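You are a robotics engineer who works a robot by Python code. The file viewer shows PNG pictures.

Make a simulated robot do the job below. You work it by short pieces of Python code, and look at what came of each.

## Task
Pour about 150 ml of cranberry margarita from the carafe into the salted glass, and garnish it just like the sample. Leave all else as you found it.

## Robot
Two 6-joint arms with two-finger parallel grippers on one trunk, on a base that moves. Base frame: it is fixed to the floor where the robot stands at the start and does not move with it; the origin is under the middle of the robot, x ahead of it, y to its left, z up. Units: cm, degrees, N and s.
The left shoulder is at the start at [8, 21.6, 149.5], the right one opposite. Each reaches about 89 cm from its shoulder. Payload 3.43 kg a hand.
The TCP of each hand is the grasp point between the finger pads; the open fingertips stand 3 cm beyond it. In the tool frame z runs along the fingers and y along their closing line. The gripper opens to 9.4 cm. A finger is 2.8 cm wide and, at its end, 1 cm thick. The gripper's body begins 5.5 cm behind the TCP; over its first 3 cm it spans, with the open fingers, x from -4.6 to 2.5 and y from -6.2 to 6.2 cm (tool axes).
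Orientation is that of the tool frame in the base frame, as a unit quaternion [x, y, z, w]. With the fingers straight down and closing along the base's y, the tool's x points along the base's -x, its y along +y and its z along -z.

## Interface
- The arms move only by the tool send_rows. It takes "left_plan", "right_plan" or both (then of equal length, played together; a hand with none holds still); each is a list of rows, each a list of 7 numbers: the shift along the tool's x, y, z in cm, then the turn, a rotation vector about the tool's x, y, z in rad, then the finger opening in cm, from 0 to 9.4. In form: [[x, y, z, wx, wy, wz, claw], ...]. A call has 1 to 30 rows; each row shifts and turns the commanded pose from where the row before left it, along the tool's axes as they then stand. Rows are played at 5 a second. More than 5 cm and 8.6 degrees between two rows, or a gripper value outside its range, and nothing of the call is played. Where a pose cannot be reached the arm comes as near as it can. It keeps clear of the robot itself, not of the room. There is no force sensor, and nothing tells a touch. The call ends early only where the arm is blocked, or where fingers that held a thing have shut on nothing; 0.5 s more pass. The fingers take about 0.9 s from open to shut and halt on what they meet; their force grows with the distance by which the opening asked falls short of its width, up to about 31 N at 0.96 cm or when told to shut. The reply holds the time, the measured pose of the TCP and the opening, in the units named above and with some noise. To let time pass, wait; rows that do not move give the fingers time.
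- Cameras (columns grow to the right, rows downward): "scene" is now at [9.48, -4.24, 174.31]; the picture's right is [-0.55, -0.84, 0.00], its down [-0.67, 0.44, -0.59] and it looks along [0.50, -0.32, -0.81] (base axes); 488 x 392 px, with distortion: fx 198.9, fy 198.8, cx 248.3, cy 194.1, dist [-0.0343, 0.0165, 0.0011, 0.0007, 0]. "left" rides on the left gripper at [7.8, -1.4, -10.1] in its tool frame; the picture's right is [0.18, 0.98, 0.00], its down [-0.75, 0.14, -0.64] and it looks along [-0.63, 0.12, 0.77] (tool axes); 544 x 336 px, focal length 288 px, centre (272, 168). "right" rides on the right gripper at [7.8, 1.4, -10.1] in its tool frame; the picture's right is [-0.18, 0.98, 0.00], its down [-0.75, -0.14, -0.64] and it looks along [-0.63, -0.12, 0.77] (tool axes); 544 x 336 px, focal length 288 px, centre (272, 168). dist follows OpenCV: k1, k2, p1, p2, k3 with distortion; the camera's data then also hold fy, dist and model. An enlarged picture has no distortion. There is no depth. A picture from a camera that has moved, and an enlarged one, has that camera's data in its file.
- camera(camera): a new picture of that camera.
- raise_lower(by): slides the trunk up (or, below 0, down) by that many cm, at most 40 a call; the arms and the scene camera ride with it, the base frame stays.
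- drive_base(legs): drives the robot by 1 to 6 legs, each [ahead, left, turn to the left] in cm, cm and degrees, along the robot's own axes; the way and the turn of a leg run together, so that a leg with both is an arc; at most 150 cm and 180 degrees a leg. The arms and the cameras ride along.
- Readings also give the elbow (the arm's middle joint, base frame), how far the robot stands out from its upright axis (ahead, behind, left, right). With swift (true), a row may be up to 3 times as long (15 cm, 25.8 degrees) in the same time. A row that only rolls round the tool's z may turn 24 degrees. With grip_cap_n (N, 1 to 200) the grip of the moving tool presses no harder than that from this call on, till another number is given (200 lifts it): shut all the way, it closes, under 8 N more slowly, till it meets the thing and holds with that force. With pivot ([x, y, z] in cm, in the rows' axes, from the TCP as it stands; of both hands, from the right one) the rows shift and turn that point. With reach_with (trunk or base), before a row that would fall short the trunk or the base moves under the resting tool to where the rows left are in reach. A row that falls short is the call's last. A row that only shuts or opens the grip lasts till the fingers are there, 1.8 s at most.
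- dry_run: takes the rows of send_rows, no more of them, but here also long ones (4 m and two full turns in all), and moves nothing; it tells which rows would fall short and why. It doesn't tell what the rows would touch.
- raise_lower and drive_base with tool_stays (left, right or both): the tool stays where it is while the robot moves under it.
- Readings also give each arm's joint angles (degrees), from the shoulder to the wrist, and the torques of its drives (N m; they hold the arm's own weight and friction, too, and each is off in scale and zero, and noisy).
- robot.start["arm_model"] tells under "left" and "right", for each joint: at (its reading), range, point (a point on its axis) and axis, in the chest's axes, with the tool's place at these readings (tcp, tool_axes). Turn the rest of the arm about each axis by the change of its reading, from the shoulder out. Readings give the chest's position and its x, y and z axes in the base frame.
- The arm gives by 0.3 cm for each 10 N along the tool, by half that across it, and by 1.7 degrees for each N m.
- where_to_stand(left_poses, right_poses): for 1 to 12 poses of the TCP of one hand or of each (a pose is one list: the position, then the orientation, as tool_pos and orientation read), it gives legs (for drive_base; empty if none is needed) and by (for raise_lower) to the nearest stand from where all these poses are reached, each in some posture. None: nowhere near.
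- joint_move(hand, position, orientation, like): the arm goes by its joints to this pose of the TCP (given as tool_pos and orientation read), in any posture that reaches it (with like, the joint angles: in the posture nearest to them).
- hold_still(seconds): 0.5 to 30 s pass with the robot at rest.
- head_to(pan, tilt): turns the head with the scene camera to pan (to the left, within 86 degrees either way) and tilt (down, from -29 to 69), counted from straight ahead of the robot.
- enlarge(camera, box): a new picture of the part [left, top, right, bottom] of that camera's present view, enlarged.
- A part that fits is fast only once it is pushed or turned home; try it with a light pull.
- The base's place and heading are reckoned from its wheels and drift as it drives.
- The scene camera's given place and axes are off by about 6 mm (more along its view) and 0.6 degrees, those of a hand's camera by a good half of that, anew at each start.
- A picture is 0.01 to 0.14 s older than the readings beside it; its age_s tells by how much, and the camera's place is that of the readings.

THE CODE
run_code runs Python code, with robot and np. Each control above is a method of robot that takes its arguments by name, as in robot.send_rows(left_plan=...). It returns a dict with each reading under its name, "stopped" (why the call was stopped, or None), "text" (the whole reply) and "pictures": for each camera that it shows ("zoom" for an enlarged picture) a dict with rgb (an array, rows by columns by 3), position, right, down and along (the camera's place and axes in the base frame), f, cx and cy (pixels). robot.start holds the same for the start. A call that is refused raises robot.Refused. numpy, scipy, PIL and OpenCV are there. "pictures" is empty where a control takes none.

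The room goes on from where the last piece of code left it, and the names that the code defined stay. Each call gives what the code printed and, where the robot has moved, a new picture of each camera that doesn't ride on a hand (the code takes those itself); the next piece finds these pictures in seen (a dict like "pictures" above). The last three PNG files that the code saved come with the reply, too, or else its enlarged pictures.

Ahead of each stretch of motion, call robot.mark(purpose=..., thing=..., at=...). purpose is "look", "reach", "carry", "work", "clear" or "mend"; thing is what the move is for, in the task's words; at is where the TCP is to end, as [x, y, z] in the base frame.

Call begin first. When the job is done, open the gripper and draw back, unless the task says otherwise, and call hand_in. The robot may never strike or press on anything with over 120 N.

Request:
begin()

```text
The code runs in /workdir/runs/start0.
time_s: 0.0
left_tool_pos: [52.71, -8.81, 110.5]
left_orientation: [0.0, 1.0, 0.0, 0.0]
left_gripper_width: 9.38
left_joint angles: [-34.2, 34.3, 0.0, 79.4, 0.0, -113.7, 34.2]
left_joint torques: [-0.59, 17.38, 0.3, 5.74, 0.0, -0.07, 0.05]
left_elbow: [27.6, 8.62, 121.51]
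right_tool_pos: [35.41, -53.67, 97.56]
right_orientation: [0.0, 1.0, 0.001, 0.0]
right_gripper_width: 9.4
right_joint angles: [49.4, 10.7, 0.0, 92.4, 0.0, -103.1, -49.4]
right_joint torques: [-0.15, 12.18, -0.57, 6.48, 0.0, -0.04, -0.04]
right_elbow: [14.99, -29.64, 114.54]
trunk travel left (down, up): [-82.6, 1.4]
robot x, y, heading: [-0.27, 0.22, -0.2]
stands out: [58.1, 33.2, 31.3, 59.8]
chest position: [0.06, -0.08, 149.41]
chest axes: [[1.0, 0.0, -0.0002], [0.0, 1.0, 0.0001], [0.0002, -0.0001, 1.0]]
head pan, tilt: [-33.2, 53.7]
at 0 s; pictures: scene
```

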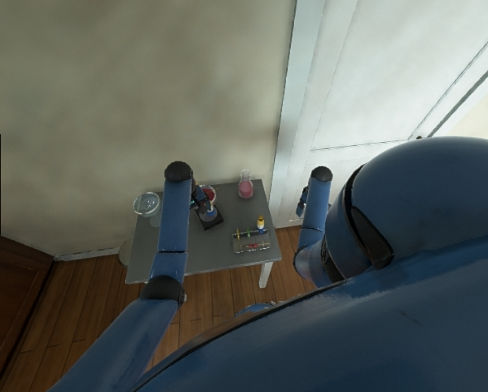

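```python
from PIL import Image
import json
print(robot.start.keys())
print(robot.start['arm_model'])
def save(p,name,s=1):
    im=Image.fromarray(p['rgb'])
    if s!=1: im=im.resize((int(im.width*s),int(im.height*s)),Image.LANCZOS)
    im.save(name)
z=robot.enlarge(camera='scene',box=[115,150,295,295])
print(z['text']); p=z['pictures']['zoom']; print({k:v for k,v in p.items() if k!='rgb'}, p['rgb'].shape)
save(p,'z.png')
L=robot.camera(camera='left')['pictures']['left'];R=robot.camera(camera='right')['pictures']['right']
save(L,'l.png',2);save(R,'r.png',2)
```

```text
dict_keys(['stopped', 'text', 'time_s', 'left_tool_pos', 'left_orientation', 'left_gripper_width', 'left_joint angles', 'left_joint torques', 'left_elbow', 'right_tool_pos', 'right_orientation', 'right_gripper_width', 'right_joint angles', 'right_joint torques', 'right_elbow', 'trunk travel left (down, up)', 'robot x, y, heading', 'stands out', 'chest position', 'chest axes', 'head pan, tilt', 'pictures', 'arm_model'])
{'left': {'at': [-34.22, 34.25, 0.0, 79.44, 0.0, -113.69, 34.22], 'range': [[-107.0, 107.0], [-66.0, 124.0], [0.0, 0.0], [2.0, 147.0], [-164.0, 164.0], [-115.0, 115.0], [-172.0, 172.0]], 'point': [[7.97, 21.58, 10.21], [7.97, 21.58, 0.02], [13.03, 18.14, -8.97], [27.37, 8.39, -27.85], [36.3, 2.32, -27.15], [52.64, -8.8, -18.47], [52.65, -8.8, -25.47]], 'axis': [[-0.0002, 0.0001, 1.0], [-0.5624, -0.8269, 0.0], [0.0, 0.0, 0.0], [-0.5624, -0.8269, 0.0], [-0.7571, 0.515, -0.402], [-0.5624, -0.8269, 0.0], [-0.0002, 0.0001, 1.0]], 'slides': [False, False, False, False, False, False, False], 'tcp': [52.65, -8.81, -38.97], 'tool_axes': [[-1.0, 0.0, -0.0002], [0.0, 1.0, -0.0001], [0.0002, -0.0001, -1.0]]}, 'right': {'at': [49.44, 10.74, 0.0, 92.39, 0.0, -103.13, -49.44], 'range': [[-107.0, 107.0], [-66.0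, 124.0], [0.0, 0.0], [2.0, 147.0], [-164.0, 164.0], [-115.0, 115.0], [-172.0, 172.0]], 'point': [[7.97, -21.54, 10.21], [7.97, -21.54, 0.03], [9.29, -23.08, -10.66], [14.73, -29.44, -34.89], [21.72, -37.6, -36.18], [35.39, -53.57, -31.27], [35.39, -53.58, -38.27]], 'axis': [[0.0002, -0.0001, -1.0], [-0.7597, -0.6503, -0.0001], [0.0, 0.0, 0.0], [-0.7597, -0.6503, -0.0001], [0.6332, -0.7398, 0.2274], [-0.7597, -0.6503, 0.0], [0.0002, -0.0002, -1.0]], 'slides': [False, False, False, False, False, False, False], 'tcp': [35.39, -53.58, -51.77], 'tool_axes': [[-1.0, 0.0, -0.0002], [0.0, 1.0, -0.0002], [0.0002, -0.0002, -1.0]]}}
2.66 times; it has an f, cx and cy of its own
{'position': array([  9.48,  -4.24, 174.31]), 'right': array([-0.5473, -0.837 ,  0.    ]), 'down': array([-0.6744,  0.441 , -0.5922]), 'along': array([ 0.4957, -0.3241, -0.8058]), 'f': 528.6, 'cx': 361.6, 'cy': 119.3, 'age_s': 0.023} (392, 488, 3)
at 0 s; pictures: z.png, l.png, r.png
```

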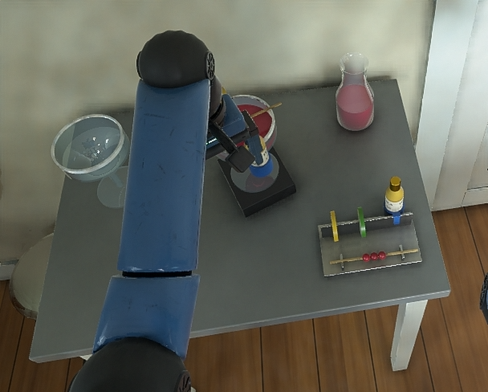

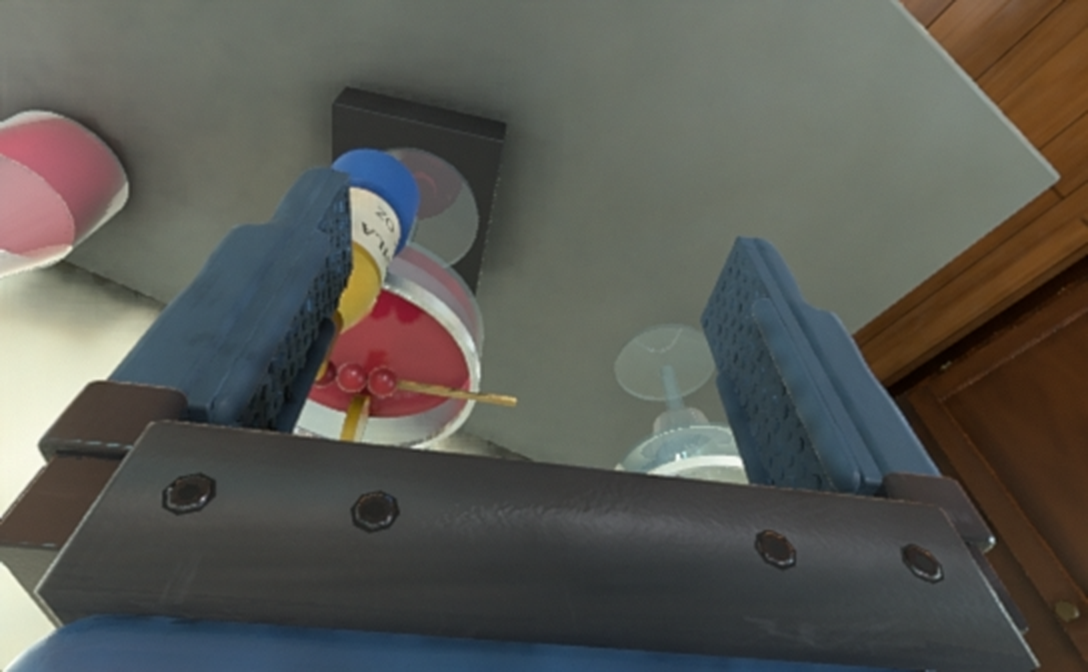

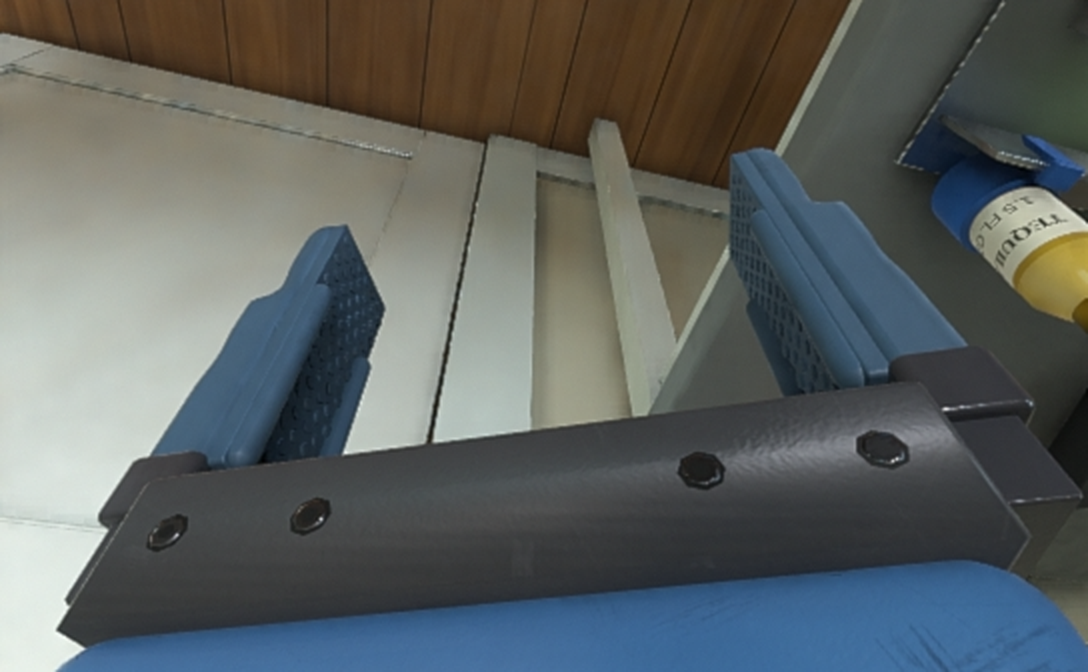

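```python
def zoom(cam,box,name=None,s=2):
    p=robot.enlarge(camera=cam,box=box)['pictures']['zoom']
    if name: save(p,name,s)
    return p
S0=robot.camera(camera='scene')['pictures']['scene']; L0=L; R0=R
Za=zoom('scene',[222,205,284,255],'a.png')
Zb=zoom('scene',[180,175,250,232],'b.png')
Zc=zoom('scene',[120,180,182,230],'c.png')
print({k:v for k,v in S0.items() if k!='rgb'})
```

```text
{'position': array([  9.48,  -4.24, 174.31]), 'right': array([-0.5473, -0.837 ,  0.    ]), 'down': array([-0.6744,  0.441 , -0.5922]), 'along': array([ 0.4957, -0.3241, -0.8058]), 'f': 198.9, 'cx': 248.3, 'cy': 194.1, 'fy': 198.8, 'dist': array([-0.0343,  0.0165,  0.0011,  0.0007,  0.    ]), 'model': 'radial', 'age_s': 0.023}
at 0 s; pictures: a.png, b.png, c.png
```

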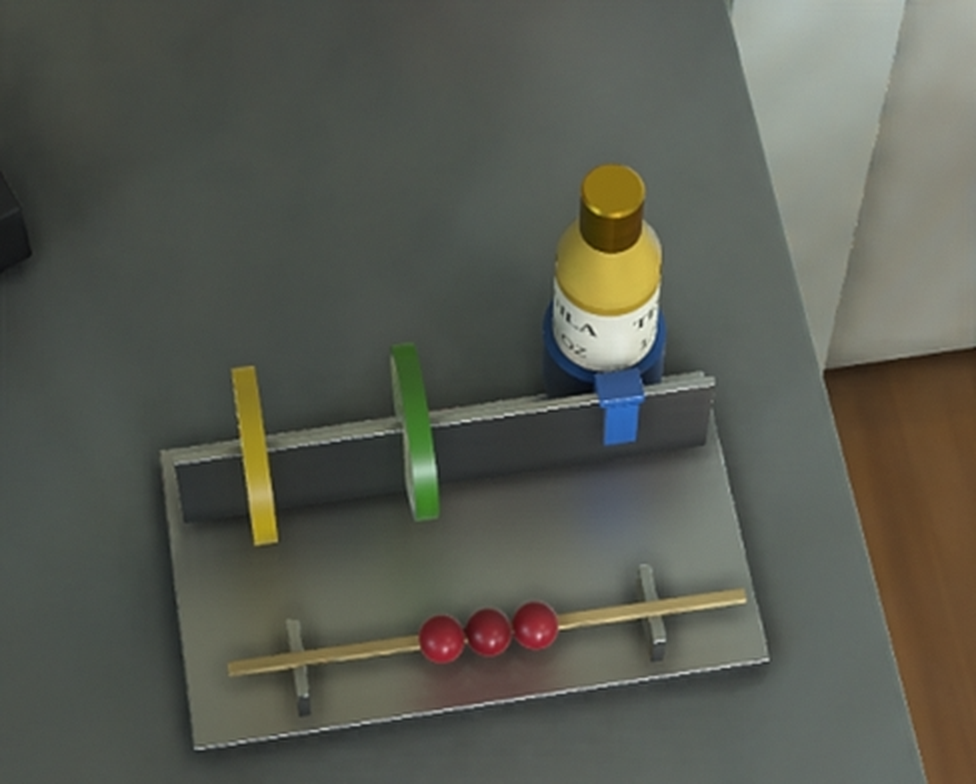

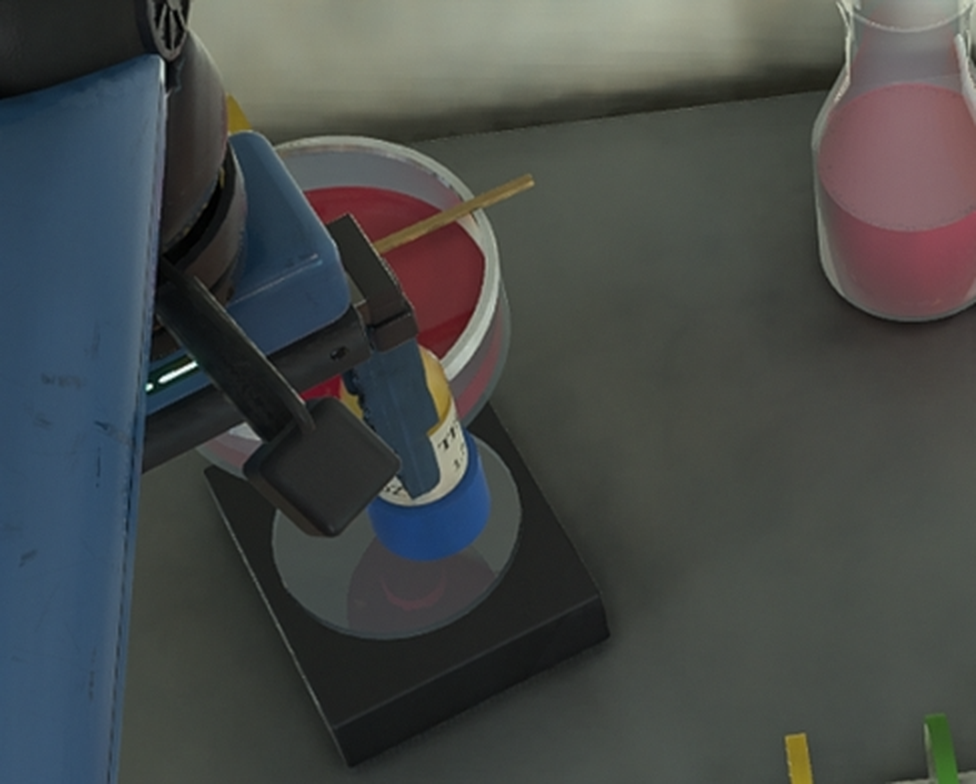

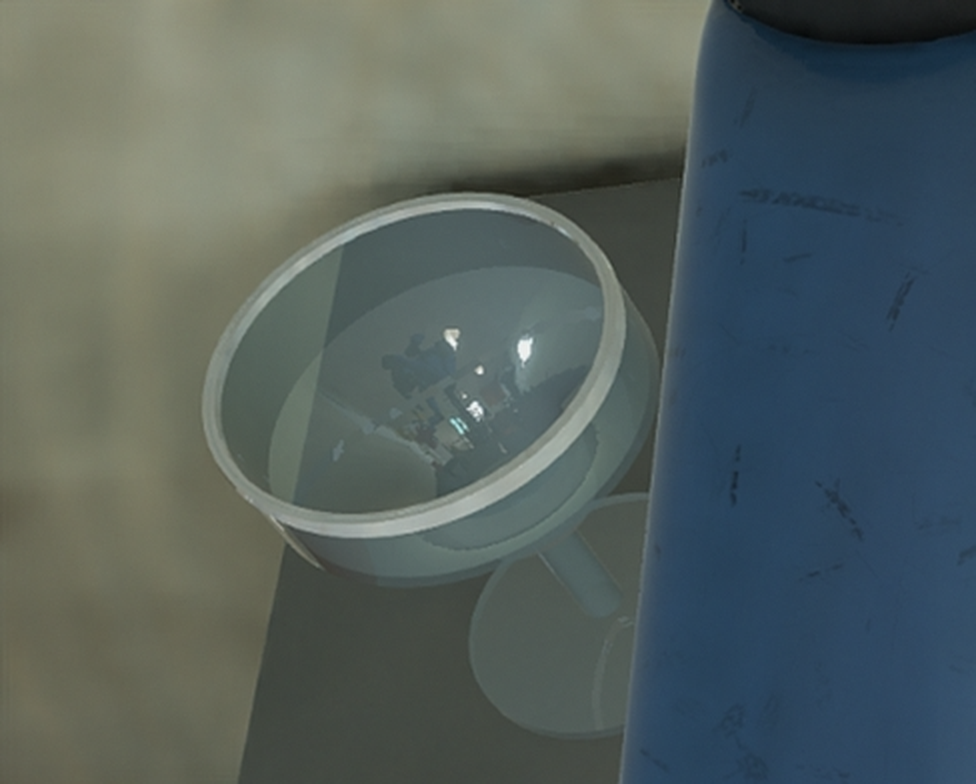

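```python
Zd=zoom('scene',[222,160,272,204],'a.png')
Ze=zoom('left',[130,60,280,235],'b.png')
Zf=zoom('right',[424,20,544,190],'c.png')
print({k:v for k,v in L0.items() if k!='rgb'})
print({k:v for k,v in R0.items() if k!='rgb'})
for z in (Za,Zb,Zc,Zd,Ze,Zf): print(z['f'],z['cx'],z['cy'],z['rgb'].shape)
```

```text
{'position': array([ 45.02, -10.27, 120.42]), 'right': array([-0.184 ,  0.9829, -0.001 ]), 'down': array([0.754 , 0.1418, 0.6413]), 'along': array([ 0.6306,  0.1172, -0.7672]), 'f': 288.0, 'cx': 272.0, 'cy': 168.0, 'age_s': 0.02}
{'position': array([ 27.76, -52.2 , 107.72]), 'right': array([ 1.833e-01,  9.831e-01, -3.000e-04]), 'down': array([ 0.7539, -0.1403,  0.6419]), 'along': array([ 0.6309, -0.1179, -0.7669]), 'f': 288.0, 'cx': 272.0, 'cy': 168.0, 'age_s': 0.034}
1551.9 207.4 -85.4 (392, 488, 3)
1359.0 472.6 131.2 (392, 488, 3)
1529.6 1000.1 111.6 (392, 488, 3)
1764.4 255.3 303.4 (392, 488, 3)
552.9 400.6 207.4 (336, 544, 3)
569.2 6.4 292.5 (336, 544, 3)
at 0 s; pictures: a.png, b.png, c.png
```

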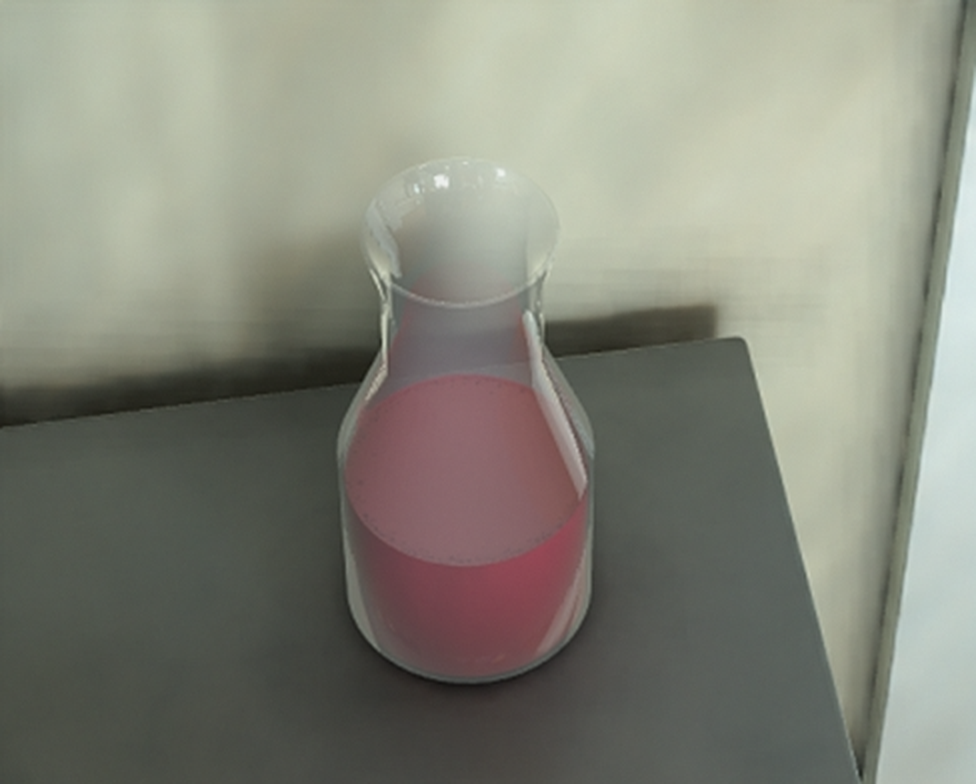

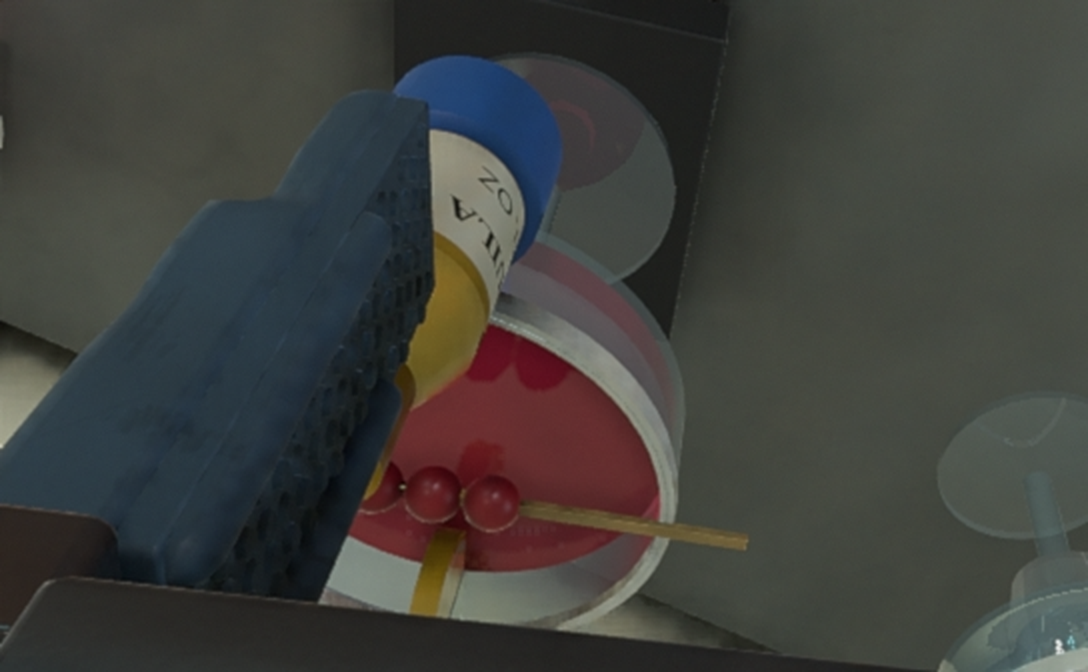

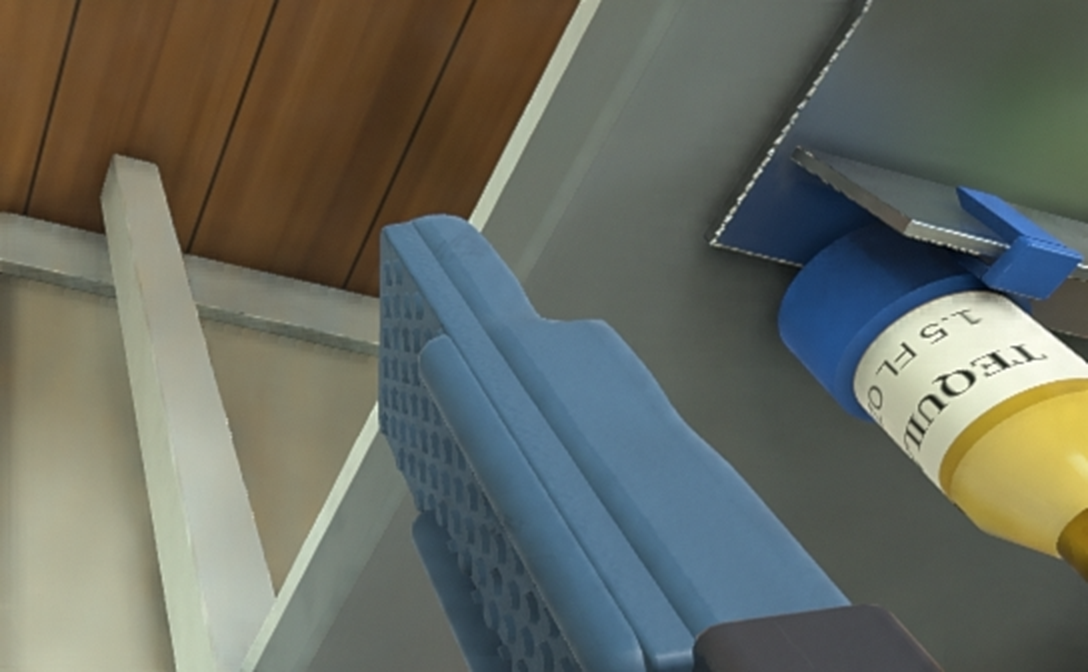

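```python
import cv2
from scipy.spatial.transform import Rotation as Rot
from scipy.optimize import least_squares
np.set_printoptions(precision=2,suppress=True,linewidth=150)
Z0=p
def ray(P,u,v,s=1):
    u=(u+0.5)/s-0.5 if s!=1 else u; v=(v+0.5)/s-0.5 if s!=1 else v
    if 'dist' in P:
        K=np.array([[P['f'],0,P['cx']],[0,P['fy'],P['cy']],[0,0,1]])
        x,y=cv2.undistortPoints(np.array([[[u,v]]],float),K,np.array(P['dist']))[0,0]
    else: x,y=(u-P['cx'])/P['f'],(v-P['cy'])/P['f']
    d=P['along']+x*P['right']+y*P['down']
    return np.array(P['position'],float),d/np.linalg.norm(d)
def onz(P,u,v,z,s=1):
    o,d=ray(P,u,v,s); return o+d*(z-o[2])/d[2]
def tri(*rs):
    A=np.zeros((3,3));b=np.zeros(3)
    for o,d in rs:
        M=np.eye(3)-np.outer(d,d);A+=M;b+=M@o
    x=np.linalg.solve(A,b)
    return x,[round(float(np.linalg.norm(np.cross(x-o,d))),2) for o,d in rs]
def proj(P,X,s=1):
    X=np.atleast_2d(X)-P['position']
    z=X@P['along'];x=X@P['right']/z;y=X@P['down']/z
    if 'dist' in P:
        k1,k2,p1,p2,k3=P['dist'];r2=x*x+y*y;m=1+k1*r2+k2*r2*r2
        x,y=x*m+2*p1*x*y+p2*(r2+2*x*x),y*m+p1*(r2+2*y*y)+2*p2*x*y
    uv=np.c_[P['cx']+P['f']*x,P['cy']+P.get('fy',P['f'])*y]
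    return (uv+0.5)*s-0.5
print('table FL',tri(ray(L0,1058,177,2),ray(Z0,29.5,358)))
print('rack corner',tri(ray(Zf,711,243,2),ray(Za,704,374,2)))
print('rail top corner',tri(ray(Zf,906,232,2),ray(Za,713,378,2)))
print('block top near right',tri(ray(L0,333,104,2),ray(Zb,600,590,2)))
print('block top near left',tri(ray(L0,503,141,2),ray(Zb,335,727,2)))
print('block bot near left',tri(ray(L0,506,123,2),ray(Zb,351,768,2)))
print('block bot near right',tri(ray(L0,346,87,2),ray(Zb,609,635,2)))
```

```text
table FL (array([56.34, 30.96, 79.76]), [0.25, 0.25])
rack corner (array([ 42.62, -37.46,  80.88]), [0.38, 0.38])
rail top corner (array([ 40.73, -36.02,  85.33]), [0.4, 0.4])
block top near right (array([ 58.88, -20.93,  84.6 ]), [0.17, 0.17])
block top near left (array([ 58.93, -10.27,  85.2 ]), [0.07, 0.07])
block bot near left (array([ 59.09, -10.26,  81.56]), [0.05, 0.05])
block bot near right (array([ 58.81, -20.93,  81.36]), [0.09, 0.09])
at 0 s; pictures: none, as the robot has not moved
```

```python
T=80.7
for n,uv in dict(FL=(29.5,358),FR=(451,289),BR=(396,79),B1=(300,89),B2=(135,107)).items(): print(n,onz(Z0,*uv,T))
def fitcircle(P,pts,z,s=2):
    X=np.array([onz(P,u,v,z,s) for u,v in pts])[:,:2]
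    A=np.c_[2*X,np.ones(len(X))];c=np.linalg.lstsq(A,(X**2).sum(1),rcond=None)[0]
    r=np.sqrt(c[2]+c[0]**2+c[1]**2)
    return c[:2],round(r,2),round(float(np.std(np.linalg.norm(X-c[:2],axis=1))),3)
print('glass foot',fitcircle(Zc,[(470,640),(500,565),(500,708),(580,738),(640,492),(540,730)],T+0.3))
print('glass foot L',fitcircle(L0,[(614,366),(670,323),(660,401),(630,340),(630,391),(700,390)],T+0.3))
rim=[(202,410),(230,320),(300,248),(400,203),(480,192),(560,212),(612,265),(623,310),(240,490)]
for z in (94,96,98,100): print(z,'rim',fitcircle(Zc,rim,z))
print('carafe base',fitcircle(Zd,[(350,620),(390,662),(470,684),(550,660),(588,615)],T+0.3))
for z in (96,98,100,102): print(z,'c rim',fitcircle(Zd,[(362,230),(390,177),(460,156),(530,178),(559,230),(530,285),(460,305),(395,286)],z))
for z in (86,88,90,92): print(z,'c liq',fitcircle(Zd,[(345,470),(380,402),(465,374),(545,400),(586,470),(550,540),(465,566),(380,537)],z))
for n,uv in dict(a=(161,451),b=(704,374),c=(769,659),d=(194,748)).items(): print('rack',n,onz(Za,*uv,T+.3,2))
print('sample foot',fitcircle(Zb,[(272,545),(300,605),(385,637),(470,605),(521,515),(500,460)],85.2))
print('sample foot L',fitcircle(Ze,[(540,53),(620,85),(665,145),(676,200),(660,250),(625,278)],85.2))
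```

```text
FL [56.15 30.73 80.7 ]
FR [ 27.02 -34.7   80.7 ]
BR [ 72.43 -54.97  80.7 ]
B1 [ 82.02 -34.78  80.7 ]
B2 [97.65 -1.35 80.7 ]
glass foot (array([79.24,  7.49]), np.float64(4.82), 0.048)
glass foot L (array([78.58,  7.66]), np.float64(4.9), 0.078)
94 rim (array([82.11,  8.19]), np.float64(6.34), 0.03)
96 rim (array([80.3 ,  7.88]), np.float64(6.18), 0.029)
98 rim (array([78.49,  7.57]), np.float64(6.03), 0.028)
100 rim (array([76.68,  7.26]), np.float64(5.87), 0.028)
carafe base (array([ 68.58, -41.2 ]), np.float64(4.19), 0.011)
96 c rim (array([ 70.22, -42.14]), np.float64(2.98), 0.035)
98 c rim (array([ 68.67, -41.18]), np.float64(2.91), 0.034)
100 c rim (array([ 67.12, -40.21]), np.float64(2.83), 0.033)
102 c rim (array([ 65.56, -39.24]), np.float64(2.75), 0.032)
86 c liq (array([ 69.22, -41.55]), np.float64(3.89), 0.044)
88 c liq (array([ 67.87, -40.71]), np.float64(3.8), 0.043)
90 c liq (array([ 66.51, -39.86]), np.float64(3.71), 0.042)
92 c liq (array([ 65.16, -39.02]), np.float64(3.62), 0.041)
rack a [ 50.42 -21.12  81.  ]
rack b [ 42.97 -37.54  81.  ]
rack c [ 33.98 -33.44  81.  ]
rack d [ 41.36 -16.98  81.  ]
sample foot (array([ 65.33, -15.83]), np.float64(4.69), 0.036)
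sample foot L (array([ 65.14, -15.87]), np.float64(4.74), 0.04)
at 0 s; pictures: none, as the robot has not moved
```

```python
Zg=zoom('scene',[170,240,320,360],'a.png')
Zh=zoom('scene',[90,225,190,305],'b.png')
for z in (20,30,40): print(z,onz(S0,255,304,z),onz(S0,238,313,z),onz(S0,276,304,z))
print('leg foot',onz(S0,262,287,0))
print('rail',onz(Za,176,462,85.3,2),onz(Za,713,380,85.3,2),'hook',onz(Za,618,385,85.8,2))
for z in (90,92,94,96): print(z,onz(Za,612,190,z,2))
print('pick',onz(Za,229,669,83,2),onz(Za,745,596,83,2))
AM=robot.start['arm_model']
IDX=[0,1,3,4,5,6]
def fk(h,q6,pts=False):
    m=AM[h];R=np.eye(3);t=np.zeros(3);P=[]
    for q,i in zip(q6,IDX):
        a=np.array(m['axis'][i]);a=a/np.linalg.norm(a);p=np.array(m['point'][i])
        P.append(R@p+t)
        Ri=Rot.from_rotvec(a*np.radians(q-m['at'][i])).as_matrix()
        t=t+R@(p-Ri@p);R=R@Ri
    pos=R@np.array(m['tcp'])+t;Rt=R@np.array(m['tool_axes']).T
    return (pos,Rt,P) if pts else (pos,Rt)
def ik(h,pos,R,q0,lim=True):
    rg=np.array(AM[h]['range'])[IDX]
    def f(q):
        p,Rt=fk(h,q);return np.r_[p-pos,20*Rot.from_matrix(Rt@R.T).as_rotvec()]
    if lim: r=least_squares(f,np.clip(q0,rg[:,0]+.01,rg[:,1]-.01),bounds=(rg[:,0],rg[:,1]))
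    else: r=least_squares(f,q0)
    return r.x,np.linalg.norm(r.fun)
def Rz(a): return Rot.from_euler('z',a,degrees=True).as_matrix()
def Ry(a): return Rot.from_euler('y',a,degrees=True).as_matrix()
def Rx(a): return Rot.from_euler('x',a,degrees=True).as_matrix()
DOWN=np.diag([-1.,1,-1])
def hand(heading,pitch,roll=0): # pitch 90 = straight down; roll 0 = camera beneath / robot side
    return Rz(heading)@Ry(-(90-pitch))@DOWN@Rz(roll)
print(hand(0,0))
for q in ([0,34,79,0,-90,0],[0,60,30,0,-90,0],[0,60,2,0,-90,0]): print(fk('right',q,True))
```

```text
20 [ 23.3  -18.75  20.  ] [25.09 -6.12 20.  ] [ 15.37 -30.85  20.  ]
30 [ 22.41 -17.81  30.  ] [24.08 -5.99 30.  ] [ 14.99 -29.12  30.  ]
40 [ 21.51 -16.87  40.  ] [23.07 -5.87 40.  ] [ 14.61 -27.4   40.  ]
leg foot [ 32.16 -32.35   0.  ]
rail [ 47.96 -20.55  85.3 ] [ 41.11 -36.12  85.3 ] hook [ 42.42 -33.35  85.8 ]
90 [ 46.38 -35.66  90.  ]
92 [ 45.5  -34.92  92.  ]
94 [ 44.63 -34.17  94.  ]
96 [ 43.75 -33.43  96.  ]
pick [ 42.2  -18.86  83.  ] [ 35.48 -33.41  83.  ]
[[-0.  0.  1.]
 [ 0.  1.  0.]
 [-1.  0. -0.]]
(array([ 70.01, -21.55, -37.8 ]), array([[-0.92,  0.  ,  0.39],
       [-0.  ,  1.  , -0.  ],
       [-0.39, -0.  , -0.92]]), [array([  7.97, -21.54,  10.21]), array([  7.97, -21.54,   0.03]), array([ 31.31, -21.55, -27.95]), array([ 42.12, -21.54, -27.38]), array([ 61.99, -21.54, -18.93]), array([ 64.73, -21.55, -25.38])])
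(array([ 72.98, -21.55, -39.07]), array([[-1., -0.,  0.],
       [-0.,  1., -0.],
       [-0., -0., -1.]]), [array([  7.97, -21.54,  10.21]), array([  7.97, -21.54,   0.03]), array([ 41.21, -21.55, -14.88]), array([ 51.38, -21.54, -18.58]), array([ 72.97, -21.54, -18.57]), array([ 72.98, -21.55, -25.57])])
(array([ 57.91, -21.55, -51.15]), array([[-0.88, -0.  , -0.47],
       [ 0.  ,  1.  , -0.  ],
       [ 0.47, -0.  , -0.88]]), [array([  7.97, -21.54,  10.21]), array([  7.97, -21.54,   0.03]), array([ 41.21, -21.55, -14.88]), array([ 48.46, -21.54, -22.92]), array([ 67.52, -21.54, -33.05]), array([ 64.24, -21.55, -39.23])])
at 0 s; pictures: a.png, b.png
```

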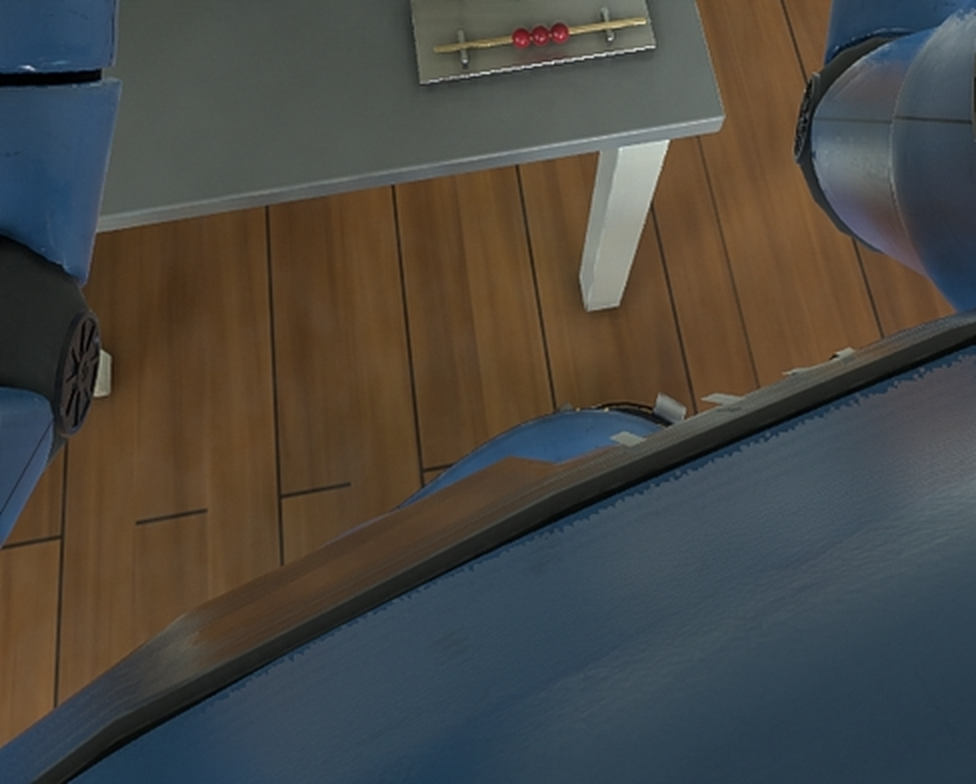

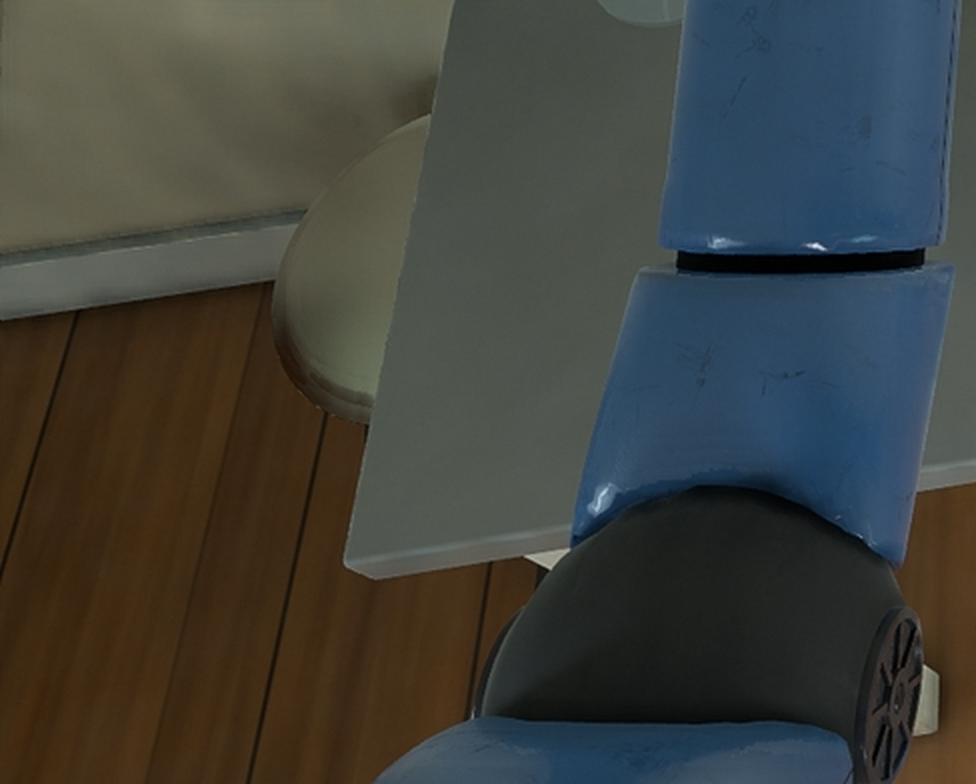

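```python
print('cabinet',onz(S0,55,260,0),onz(S0,2,372,0),onz(S0,25,325,0))
print('wall',onz(S0,60,261,0),onz(S0,118,254,0), onz(S0,60,261,0)[:2]@[.9135,-.407])
def ikw(h,pos,R,base,cz,q0,lim=False):
    B=Rz(base[2]);c=np.array([base[0],base[1],cz])
    q,e=ik(h,B.T@(np.array(pos)-c),B.T@R,q0,lim)
    P=fk(h,q,True)[2]
    return q,round(e,2),B@P[2]+c,B@P[4]+c
G=np.array([79,7.5,97.4]);C=np.array([68.6,-41.2,94.4])
base=(13,21,0)
for cz in (130,140):
  for roll in (0,180):
    print('cz',cz,'roll',roll)
    q0=[40,30,80,0,-40,roll*0.9]
    for hd in (-40,-24):
        r=ikw('right',C,hand(hd,20,roll),base,cz,q0);print(' grasp',hd,*r)
    q=r[0]
    for tilt in (0,30,60,75,90):
        R=Rz(5)@Rx(-tilt)@hand(0,20,roll)
        r=ikw('right',G+[0,-5,7],R,base,cz,q);q=r[0];print('  pour',tilt,*r)
for cz in (140,149.5):
    print(cz)
    for n,pos,R in [('lem',(47,-22.6,88),hand(-24,60)),('lemP',(85,7.5,100),hand(0,60)),('bot',(45,-34.5,93),hand(-24-90,90)),('botP',(70.5,7.5,105),hand(90,90)),('pick',(39,-26,85),hand(66,90)),('pickP',(79,7.5,100),hand(90,90))]:
        print(n,*ikw('right',pos,R,base,cz,[0,30,60,0,-80,0]))
```

```text
cabinet [150.15 109.12   0.  ] [ 84.44 139.33   0.  ] [106.89 129.37   0.  ]
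wall [146.69 105.46   0.  ] [125.02  60.57   0.  ] 91.07683310135916
cz 130 roll 0
 grasp -40 [ 40.7   13.26  93.84   1.09 -37.12  -1.11] 0.0 [30.01 -8.32 95.6 ] [ 53.85 -28.81 101.41]
 grasp -24 [ 47.54  15.03  91.37  33.29 -43.14 -34.08] 0.0 [ 29.73 -10.12  95.99] [ 51.   -33.36 101.41]
  pour 0 [ -2.02  12.08 114.68   3.35 -56.84  -2.85] 0.0 [32.17 -0.16 95.36] [ 59.81   0.83 111.41]
  pour 30 [ -7.19  11.31 113.82 -14.87 -53.7  -18.87] 0.0 [31.63  0.79 95.21] [ 59.5    4.32 110.47]
  pour 60 [-10.96   9.76 110.8  -32.87 -46.27 -33.2 ] 0.0 [30.59  1.31 94.94] [ 59.28   6.87 107.9 ]
  pour 75 [-11.98   8.85 108.72 -41.96 -41.4  -39.35] 0.0 [30.01  1.37 94.79] [ 59.22   7.57 106.21]
  pour 90 [-12.33   7.95 106.44 -51.36 -36.   -44.65] 0.0 [29.45  1.3  94.64] [ 59.2    7.81 104.39]
cz 130 roll 180
 grasp -40 [ 40.69  13.25  93.84   1.07 -37.11 178.91] 0.0 [30.01 -8.31 95.6 ] [ 53.85 -28.81 101.4 ]
 grasp -24 [ 47.54  15.02  91.37  33.28 -43.13 145.93] 0.0 [ 29.73 -10.11  95.98] [ 51.01 -33.35 101.41]
  pour 0 [ -2.03  12.07 114.68   3.34 -56.83 177.16] 0.0 [32.17 -0.15 95.36] [ 59.81   0.83 111.4 ]
  pour 30 [ -7.19  11.3  113.82 -14.87 -53.69 161.14] 0.0 [31.62  0.79 95.21] [ 59.5    4.32 110.46]
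  pour 60 [-10.96   9.75 110.79 -32.87 -46.26 146.81] 0.0 [30.59  1.31 94.94] [ 59.28   6.87 107.89]
  pour 75 [-11.97   8.84 108.71 -41.96 -41.39 140.66] 0.0 [30.01  1.36 94.78] [ 59.22   7.57 106.2 ]
  pour 90 [-12.32   7.94 106.44 -51.36 -35.99 135.35] 0.0 [29.45  1.3  94.64] [ 59.2    7.8  104.39]
cz 140 roll 0
 grasp -40 [ 40.7   12.81  76.45   1.98 -19.29  -2.11] 0.0 [ 29.8   -8.14 105.51] [ 53.85 -28.81 101.41]
 grasp -24 [ 47.54  14.79  73.72  49.57 -29.54 -54.07] 0.0 [ 29.64 -10.01 105.93] [ 51.01 -33.36 101.42]
  pour 0 [ -2.02   6.31 102.97   4.42 -39.4   -4.43] 0.0 [ 28.63  -0.28 104.41] [ 59.81   0.83 111.41]
  pour 30 [ -7.19   5.97 101.67 -20.1  -36.99 -11.5 ] 0.0 [ 28.37   0.38 104.37] [ 59.5    4.32 110.47]
  pour 60 [-10.96   5.64  97.42 -46.59 -32.67 -15.61] 0.0 [ 28.09   0.83 104.32] [ 59.28   6.87 107.9 ]
  pour 75 [-11.98   5.53  94.51 -61.21 -30.3  -15.83] 0.0 [ 28.     0.94 104.31] [ 59.22   7.57 106.21]
  pour 90 [-12.32   5.49  91.31 -77.07 -28.1  -14.57] 0.0 [ 27.96   0.98 104.3 ] [ 59.2    7.8  104.39]
cz 140 roll 180
 grasp -40 [ 40.69  12.81  76.44   1.96 -19.28 177.91] 0.0 [ 29.8   -8.14 105.51] [ 53.85 -28.81 101.4 ]
 grasp -24 [ 47.54  14.78  73.72  49.57 -29.53 125.92] 0.0 [ 29.63 -10.01 105.93] [ 51.01 -33.35 101.41]
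  pour 0 [ -2.03   6.3  102.96   4.41 -39.39 175.58] 0.0 [ 28.63  -0.28 104.41] [ 59.81   0.83 111.4 ]
  pour 30 [ -7.19   5.96 101.66 -20.11 -36.98 168.51] 0.0 [ 28.36   0.38 104.37] [ 59.5    4.32 110.46]
  pour 60 [-10.95   5.63  97.41 -46.6  -32.66 164.41] 0.0 [ 28.09   0.83 104.32] [ 59.28   6.87 107.89]
  pour 75 [-11.97   5.53  94.5  -61.22 -30.29 164.19] 0.0 [ 28.     0.94 104.31] [ 59.22   7.56 106.2 ]
  pour 90 [-12.31   5.49  91.3  -77.09 -28.09 165.44] 0.0 [ 27.96   0.97 104.3 ] [ 59.2    7.8  104.39]
140
lem [ 47.02 -17.71 116.81  11.9  -71.51 -24.03] 0.0 [ 15.86   4.94 104.37] [ 37.64 -18.43 105.75]
lemP [ -8.51  33.25  74.21  -4.33 -77.77   8.31] 0.0 [ 43.69   2.85 111.75] [ 74.75   7.5  117.75]
bot [  54.72   11.27  100.4    -0.   -111.68   59.28] 0.0 [ 27.16  -9.29 105.21] [ 45.   -34.49 113.5 ]
botP [  -9.23   30.86   93.11    0.01 -123.98  -80.76] 0.0 [ 42.46   2.94 110.82] [ 70.5    7.51 125.5 ]
pick [  54.68   -6.98  107.01   -0.   -100.05 -120.69] 0.0 [ 20.55   0.05 103.6 ] [ 39.01 -25.99 105.5 ]
pickP [  -7.9    41.97   63.55    0.01 -105.54  -82.1 ] 0.0 [ 47.71   3.16 115.56] [ 79.     7.51 120.5 ]
149.5
lem [ 47.03 -16.16  98.42  13.79 -55.09 -28.2 ] 0.0 [ 16.52   4.23 113.68] [ 37.64 -18.43 105.75]
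lemP [ -8.51  32.42  58.53  -4.83 -61.32   9.71] 0.0 [ 43.28   2.79 120.92] [ 74.75   7.5  117.75]
bot [ 54.72   9.5   85.53  -0.   -95.05  59.28] 0.0 [ 26.54  -8.41 114.39] [ 45.   -34.49 113.5 ]
botP [  -9.23   25.58   83.81    0.01 -109.41  -80.76] 0.0 [ 39.72   2.5  118.44] [ 70.5    7.51 125.5 ]
pick [  54.69   -5.63   88.51   -0.    -82.9  -120.68] 0.0 [ 21.05  -0.65 113.1 ] [ 39.01 -25.99 105.5 ]
pickP [ -7.9   41.81  46.76   0.01 -88.58 -82.1 ] 0.0 [ 47.64   3.15 124.98] [ 79.     7.51 120.5 ]
at 0 s; pictures: none, as the robot has not moved
```

```python
from scipy.interpolate import CubicSpline
from scipy.spatial.transform import Slerp, RotationSpline
ST=robot.start
def state():
    return robot.camera(camera='scene')
s=state();print(s.keys())
def pose(h,s=None):
    s=s or ST
    return np.array(s[h+'_tool_pos'],float),Rot.from_quat(s[h+'_orientation']).as_matrix()
def ease(n,k=0.3):
    t=(np.arange(n)+0.5)/n;v=np.minimum(1,np.minimum(t,1-t)/k);v=np.sin(v*np.pi/2);return np.cumsum(v)/v.sum()
def path(wps,n,ts=None,k=0.3):
    P=np.array([w[0] for w in wps],float);Rs=Rot.from_matrix([w[1] for w in wps]);c=[w[2] for w in wps]
    if ts is None:
        d=np.linalg.norm(np.diff(P,axis=0),axis=1)+15*(Rs[1:]*Rs[:-1].inv()).magnitude()+1e-6
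        ts=np.r_[0,np.cumsum(d)]/d.sum()
    t=np.clip(ease(n,k),0,ts[-1])
    pp=CubicSpline(ts,P,bc_type='natural')(t);RR=Slerp(ts,Rs)(t).as_matrix();cc=np.interp(t,ts,c)
    return [(P[0],wps[0][1],c[0])]+list(zip(pp,RR,cc))
def rows(tr):
    out=[]
    for (p0,R0_,_),(p1,R1,c) in zip(tr[:-1],tr[1:]):
        out.append([*map(float,R0_.T@(p1-p0)),*map(float,Rot.from_matrix(R0_.T@R1).as_rotvec()),float(np.clip(c,0,9.4))])
    return out
def check(h,tr,s=None,base=None,cz=None,q0=None,every=3):
    s=s or ST
    base=base or (s['chest position'][0],s['chest position'][1],np.degrees(np.arctan2(s['chest axes'][0][1],s['chest axes'][0][0])));cz=cz or s['chest position'][2]
    q=np.array(s[h+'_joint angles'])[IDX] if q0 is None else q0
    rw=np.array(rows(tr));print(h,len(rw),'rows; max step',np.linalg.norm(rw[:,:3],axis=1).max().round(2),np.degrees(np.linalg.norm(rw[:,3:6],axis=1).max()).round(1))
    for i,(p_,R_,c) in enumerate(tr):
        q,e,el,wr=ikw(h,p_,R_,base,cz,q)
        if i%every==0 or i==len(tr)-1 or e>0.05: print(i,'tcp',p_.round(1),'q',q.round(0),e,'el',el.round(0),'wr',wr.round(0),'cam',(p_+R_@[7.8,1.4 if h=='right' else -1.4,-10.1]).round(1))
    return q
def camR(h):
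    sg=1 if h=='left' else -1
    M=np.array([[0.1835*sg,0.983,0],[-0.754,0.141*sg,-0.6416],[-0.6307,0.1176*sg,0.767]]).T
    U,_,Vt=np.linalg.svd(M);return U@Vt
def toolforcam(h,pos,az,el):
    al=Rz(az)@np.array([np.cos(np.radians(el)),0,np.sin(np.radians(el))]);rt=Rz(az)@np.array([0,1.,0]);dn=np.cross(al,rt)
    R=np.c_[rt,dn,al]@camR(h).T
    return np.array(pos)-R@[7.8,1.4 if h=='right' else -1.4,-10.1],R
pL,RL=toolforcam('left',(64.7,16,104),-90,7);print(pL,RL)
p0,R0_=pose('left');trL=path([(p0,R0_,9.4),(np.array([57.5,-2,110]),Slerp([0,1],Rot.from_matrix([R0_,RL]))(0.5).as_matrix(),9.4),(pL,RL,9.4)],20)
check('left',trL)
RC=hand(-30,28);fw=Rz(-30)@[1,0,0]
p0,R0_=pose('right');pre=C-9*fw+[0,0,8.5]
trR=path([(p0,R0_,9.4),(np.array([47,-47,104]),Slerp([0,1],Rot.from_matrix([R0_,RC]))(0.5).as_matrix(),9.4),(pre,RC,9.4)],20)
q=check('right',trR)
q=check('right',path([(pre,RC,9.4),(C,RC,9.4)],8),q0=q)
q=check('right',path([(C,RC,0),(C+[-3,5,33],RC,9.4)],12),q0=q)
B2=(13.8,23.3,0)
tr=[(G+[0,-5.5,7.5+(90-t)/9],Rz(5)@Rx(-t)@hand(0,28),0) for t in range(0,100,8)]
q=check('right',tr,q0=q,base=B2,every=1)
q=check('right',path([(C+[-3,5,33],RC,0),(C,RC,9.4)],12),q0=[30,20,90,0,-60,0],base=B2)
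print(robot.dry_run(left_plan=rows(trL),right_plan=rows(trR))['text'])
```

```text
dict_keys(['stopped', 'text', 'taken', 'pictures'])
[ 64.65   3.22 105.17] [[ 0.18  0.98  0.  ]
 [ 0.53 -0.1  -0.84]
 [-0.83  0.15 -0.54]]
left 20 rows; max step 1.27 7.4
0 tcp [ 52.7  -8.8 110.5] q [ -34.   34.   80.    0. -114.   34.] 0.0 el [ 27.   8. 122.] wr [ 53.  -9. 131.] cam [ 44.9 -10.2 120.6]
3 tcp [ 53.4  -7.7 110.6] q [ -32.   31.   84.    1. -111.   26.] 0.0 el [ 27.  10. 120.] wr [ 52.  -7. 131.] cam [ 44.8  -7.6 120.2]
6 tcp [ 55.   -5.2 110.6] q [ -27.   26.   93.    7. -104.    6.] 0.0 el [ 25.  13. 118.] wr [ 51.  -1. 130.] cam [ 45.6  -1.4 118.6]
9 tcp [ 57.   -2.6 110.2] q [-19.  22.  95.  18. -95. -18.] 0.0 el [ 24.  16. 117.] wr [ 52.   6. 128.] cam [ 48.3   5.1 115.8]
12 tcp [ 59.3  -0.3 109. ] q [-12.  22.  89.  33. -88. -44.] 0.0 el [ 25.  18. 117.] wr [ 55.  12. 125.] cam [ 52.7  10.2 112.1]
15 tcp [ 62.    1.6 107.2] q [ -5.  27.  73.  47. -85. -73.] 0.0 el [ 28.  20. 119.] wr [ 59.  17. 121.] cam [ 58.5  13.9 107.9]
18 tcp [ 64.2   2.9 105.5] q [ -2.  35.  52.  56. -86. -99.] 0.0 el [ 32.  21. 122.] wr [ 64.  20. 117.] cam [ 63.5  15.7 104.7]
20 tcp [ 64.6   3.2 105.2] q [  -1.   38.   45.   57.  -86. -105.] 0.0 el [ 33.  21. 123.] wr [ 65.  20. 116.] cam [ 64.7  16.  104. ]
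right 20 rows; max step 2.14 4.6
0 tcp [ 35.4 -53.7  97.6] q [  50.   11.   92.    0. -103.  -50.] 0.0 el [ 15. -30. 115.] wr [ 35. -54. 118.] cam [ 27.6 -52.3 107.7]
3 tcp [ 37.1 -52.8  98.8] q [  48.    9.   96.    3. -102.  -46.] 0.0 el [ 14. -29. 114.] wr [ 36. -52. 119.] cam [ 28.6 -50.9 108.2]
6 tcp [ 41.3 -50.5 101.5] q [ 44.   6. 104.   7. -95. -36.] 0.0 el [ 14. -27. 114.] wr [ 36. -49. 121.] cam [ 31.3 -47.4 109.1]
9 tcp [ 46.  -47.6 103.7] q [ 38.   3. 109.   8. -84. -24.] 0.0 el [ 12. -25. 113.] wr [ 37. -44. 122.] cam [ 35.1 -43.2 108.8]
12 tcp [ 50.9 -44.3 104.4] q [ 29.   1. 108.   4. -69. -11.] 0.0 el [ 12. -24. 113.] wr [ 39. -39. 120.] cam [ 39.7 -38.6 107. ]
15 tcp [ 55.9 -40.5 103.9] q [ 19.   0. 103.  -8. -52.   7.] 0.0 el [ 12. -23. 113.] wr [ 42. -33. 117.] cam [ 45.  -33.8 104.1]
18 tcp [ 59.9 -37.4 103.1] q [ 11.   2.  94. -25. -41.  28.] 0.0 el [ 13. -23. 113.] wr [ 44. -29. 113.] cam [ 49.6 -30.  101.4]
20 tcp [ 60.8 -36.7 102.9] q [  9.   3.  92. -30. -39.  35.] 0.0 el [ 14. -23. 113.] wr [ 45. -28. 113.] cam [ 50.6 -29.2 100.8]
right 8 rows; max step 1.96 0.0
0 tcp [ 60.8 -36.7 102.9] q [  9.   3.  92. -30. -39.  35.] 0.0 el [ 14. -23. 113.] wr [ 45. -28. 113.] cam [ 50.6 -29.2 100.8]
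3 tcp [ 63.5 -38.2 100. ] q [ 11.   8.  80. -33. -32.  38.] 0.0 el [ 17. -23. 114.] wr [ 48. -29. 110.] cam [ 53.3 -30.7  97.9]
6 tcp [ 67.2 -40.4  96. ] q [ 13.  17.  60. -43. -23.  49.] 0.0 el [ 22. -25. 116.] wr [ 51. -31. 106.] cam [ 57.  -32.9  93.8]
8 tcp [ 68.6 -41.2  94.4] q [ 13.  22.  50. -53. -19.  60.] 0.0 el [ 25. -26. 117.] wr [ 53. -32. 104.] cam [ 58.4 -33.7  92.3]
right 12 rows; max step 3.56 0.0
0 tcp [ 68.6 -41.2  94.4] q [ 13.  22.  50. -53. -19.  60.] 0.0 el [ 25. -26. 117.] wr [ 53. -32. 104.] cam [ 58.4 -33.7  92.3]
3 tcp [ 68.1 -40.3 100.4] q [ 12.  17.  70. -33. -30.  38.] 0.0 el [ 22. -25. 116.] wr [ 52. -31. 110.] cam [ 57.9 -32.8  98.3]
6 tcp [ 67.1 -38.7 110.9] q [ 10.  14.  92. -23. -48.  26.] 0.0 el [ 20. -24. 115.] wr [ 51. -30. 121.] cam [ 56.9 -31.2 108.8]
9 tcp [ 66.1 -37.1 121.4] q [  9.  18. 107. -21. -66.  19.] 0.0 el [ 23. -24. 116.] wr [ 50. -28. 131.] cam [ 56.  -29.6 119.3]
12 tcp [ 65.6 -36.2 127.4] q [  8.  22. 113. -20. -76.  16.] 0.0 el [ 25. -24. 117.] wr [ 50. -27. 137.] cam [ 55.4 -28.7 125.3]
right 12 rows; max step 0.89 8.0
0 tcp [ 79.    2.  114.9] q [  2.   8. 107.   8. -54.  -8.] 0.0 el [ 31.   1. 114.] wr [ 61.   0. 125.] cam [ 66.3   2.3 112.8]
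1 tcp [ 79.   2. 114.] q [ -0.   8. 106.   1. -52. -10.] 0.0 el [ 30.   2. 114.] wr [ 61.   2. 124.] cam [ 66.4   2.  111.7]
2 tcp [ 79.    2.  113.1] q [ -2.   7. 105.  -6. -49. -12.] 0.0 el [ 30.   2. 114.] wr [ 61.   3. 122.] cam [ 66.4   1.7 110.7]
3 tcp [ 79.    2.  112.2] q [ -4.   6. 103. -14. -46. -12.] 0.0 el [ 30.   2. 114.] wr [ 61.   4. 121.] cam [ 66.4   1.3 109.7]
4 tcp [ 79.    2.  111.3] q [ -6.   6. 101. -22. -43. -12.] 0.0 el [ 29.   2. 114.] wr [ 61.   6. 120.] cam [ 66.5   1.  108.8]
5 tcp [ 79.    2.  110.5] q [ -7.   6.  98. -31. -41. -11.] 0.0 el [ 29.   3. 114.] wr [ 60.   7. 118.] cam [ 66.5   0.6 107.9]
6 tcp [ 79.    2.  109.6] q [ -9.   5.  95. -41. -38.  -9.] 0.0 el [ 29.   3. 114.] wr [ 60.   8. 116.] cam [ 66.5   0.2 107.1]
7 tcp [ 79.    2.  108.7] q [-10.   5.  92. -51. -36.  -6.] 0.0 el [ 29.   3. 114.] wr [ 60.   8. 114.] cam [ 66.6  -0.1 106.3]
8 tcp [ 79.    2.  107.8] q [-11.   6.  88. -63. -35.  -1.] 0.0 el [ 29.   3. 114.] wr [ 60.   9. 112.] cam [ 66.6  -0.4 105.6]
9 tcp [ 79.    2.  106.9] q [-11.   6.  84. -76. -34.   4.] 0.0 el [ 29.   3. 114.] wr [ 60.  10. 110.] cam [ 66.6  -0.7 104.9]
10 tcp [ 79.   2. 106.] q [-12.   7.  79. -88. -34.  10.] 0.0 el [ 29.   3. 114.] wr [ 60.  10. 108.] cam [ 66.6  -1.  104.3]
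11 tcp [ 79.    2.  105.1] q [ -12.    8.   74. -101.  -36.   16.] 0.0 el [ 30.   4. 114.] wr [ 60.  10. 105.] cam [ 66.7  -1.2 103.6]
12 tcp [ 79.    2.  104.2] q [ -12.    9.   68. -113.  -38.   21.] 0.0 el [ 31.   4. 114.] wr [ 60.  10. 103.] cam [ 66.7  -1.4 103.1]
right 12 rows; max step 3.56 0.0
0 tcp [ 65.6 -36.2 127.4] q [ 46.  20. 117.  14. -76. -11.] 0.0 el [ 33. -10. 117.] wr [ 50. -27. 137.] cam [ 55.4 -28.7 125.3]
3 tcp [ 66.1 -37.1 121.4] q [ 46.  16. 110.  16. -65. -14.] 0.0 el [ 31.  -8. 116.] wr [ 50. -28. 131.] cam [ 56.  -29.6 119.3]
6 tcp [ 67.1 -38.7 110.9] q [ 47.  13.  94.  20. -48. -22.] 0.0 el [ 30.  -7. 115.] wr [ 51. -30. 121.] cam [ 56.9 -31.2 108.8]
9 tcp [ 68.1 -40.3 100.4] q [ 47.  16.  71.  32. -30. -37.] 0.0 el [ 31.  -8. 116.] wr [ 52. -31. 110.] cam [ 57.9 -32.8  98.3]
12 tcp [ 68.6 -41.2  94.4] q [ 47.  22.  51.  54. -19. -61.] 0.0 el [ 33. -11. 117.] wr [ 53. -32. 104.] cam [ 58.4 -33.7  92.3]
every row is in reach
at 0 s; pictures: scene
```

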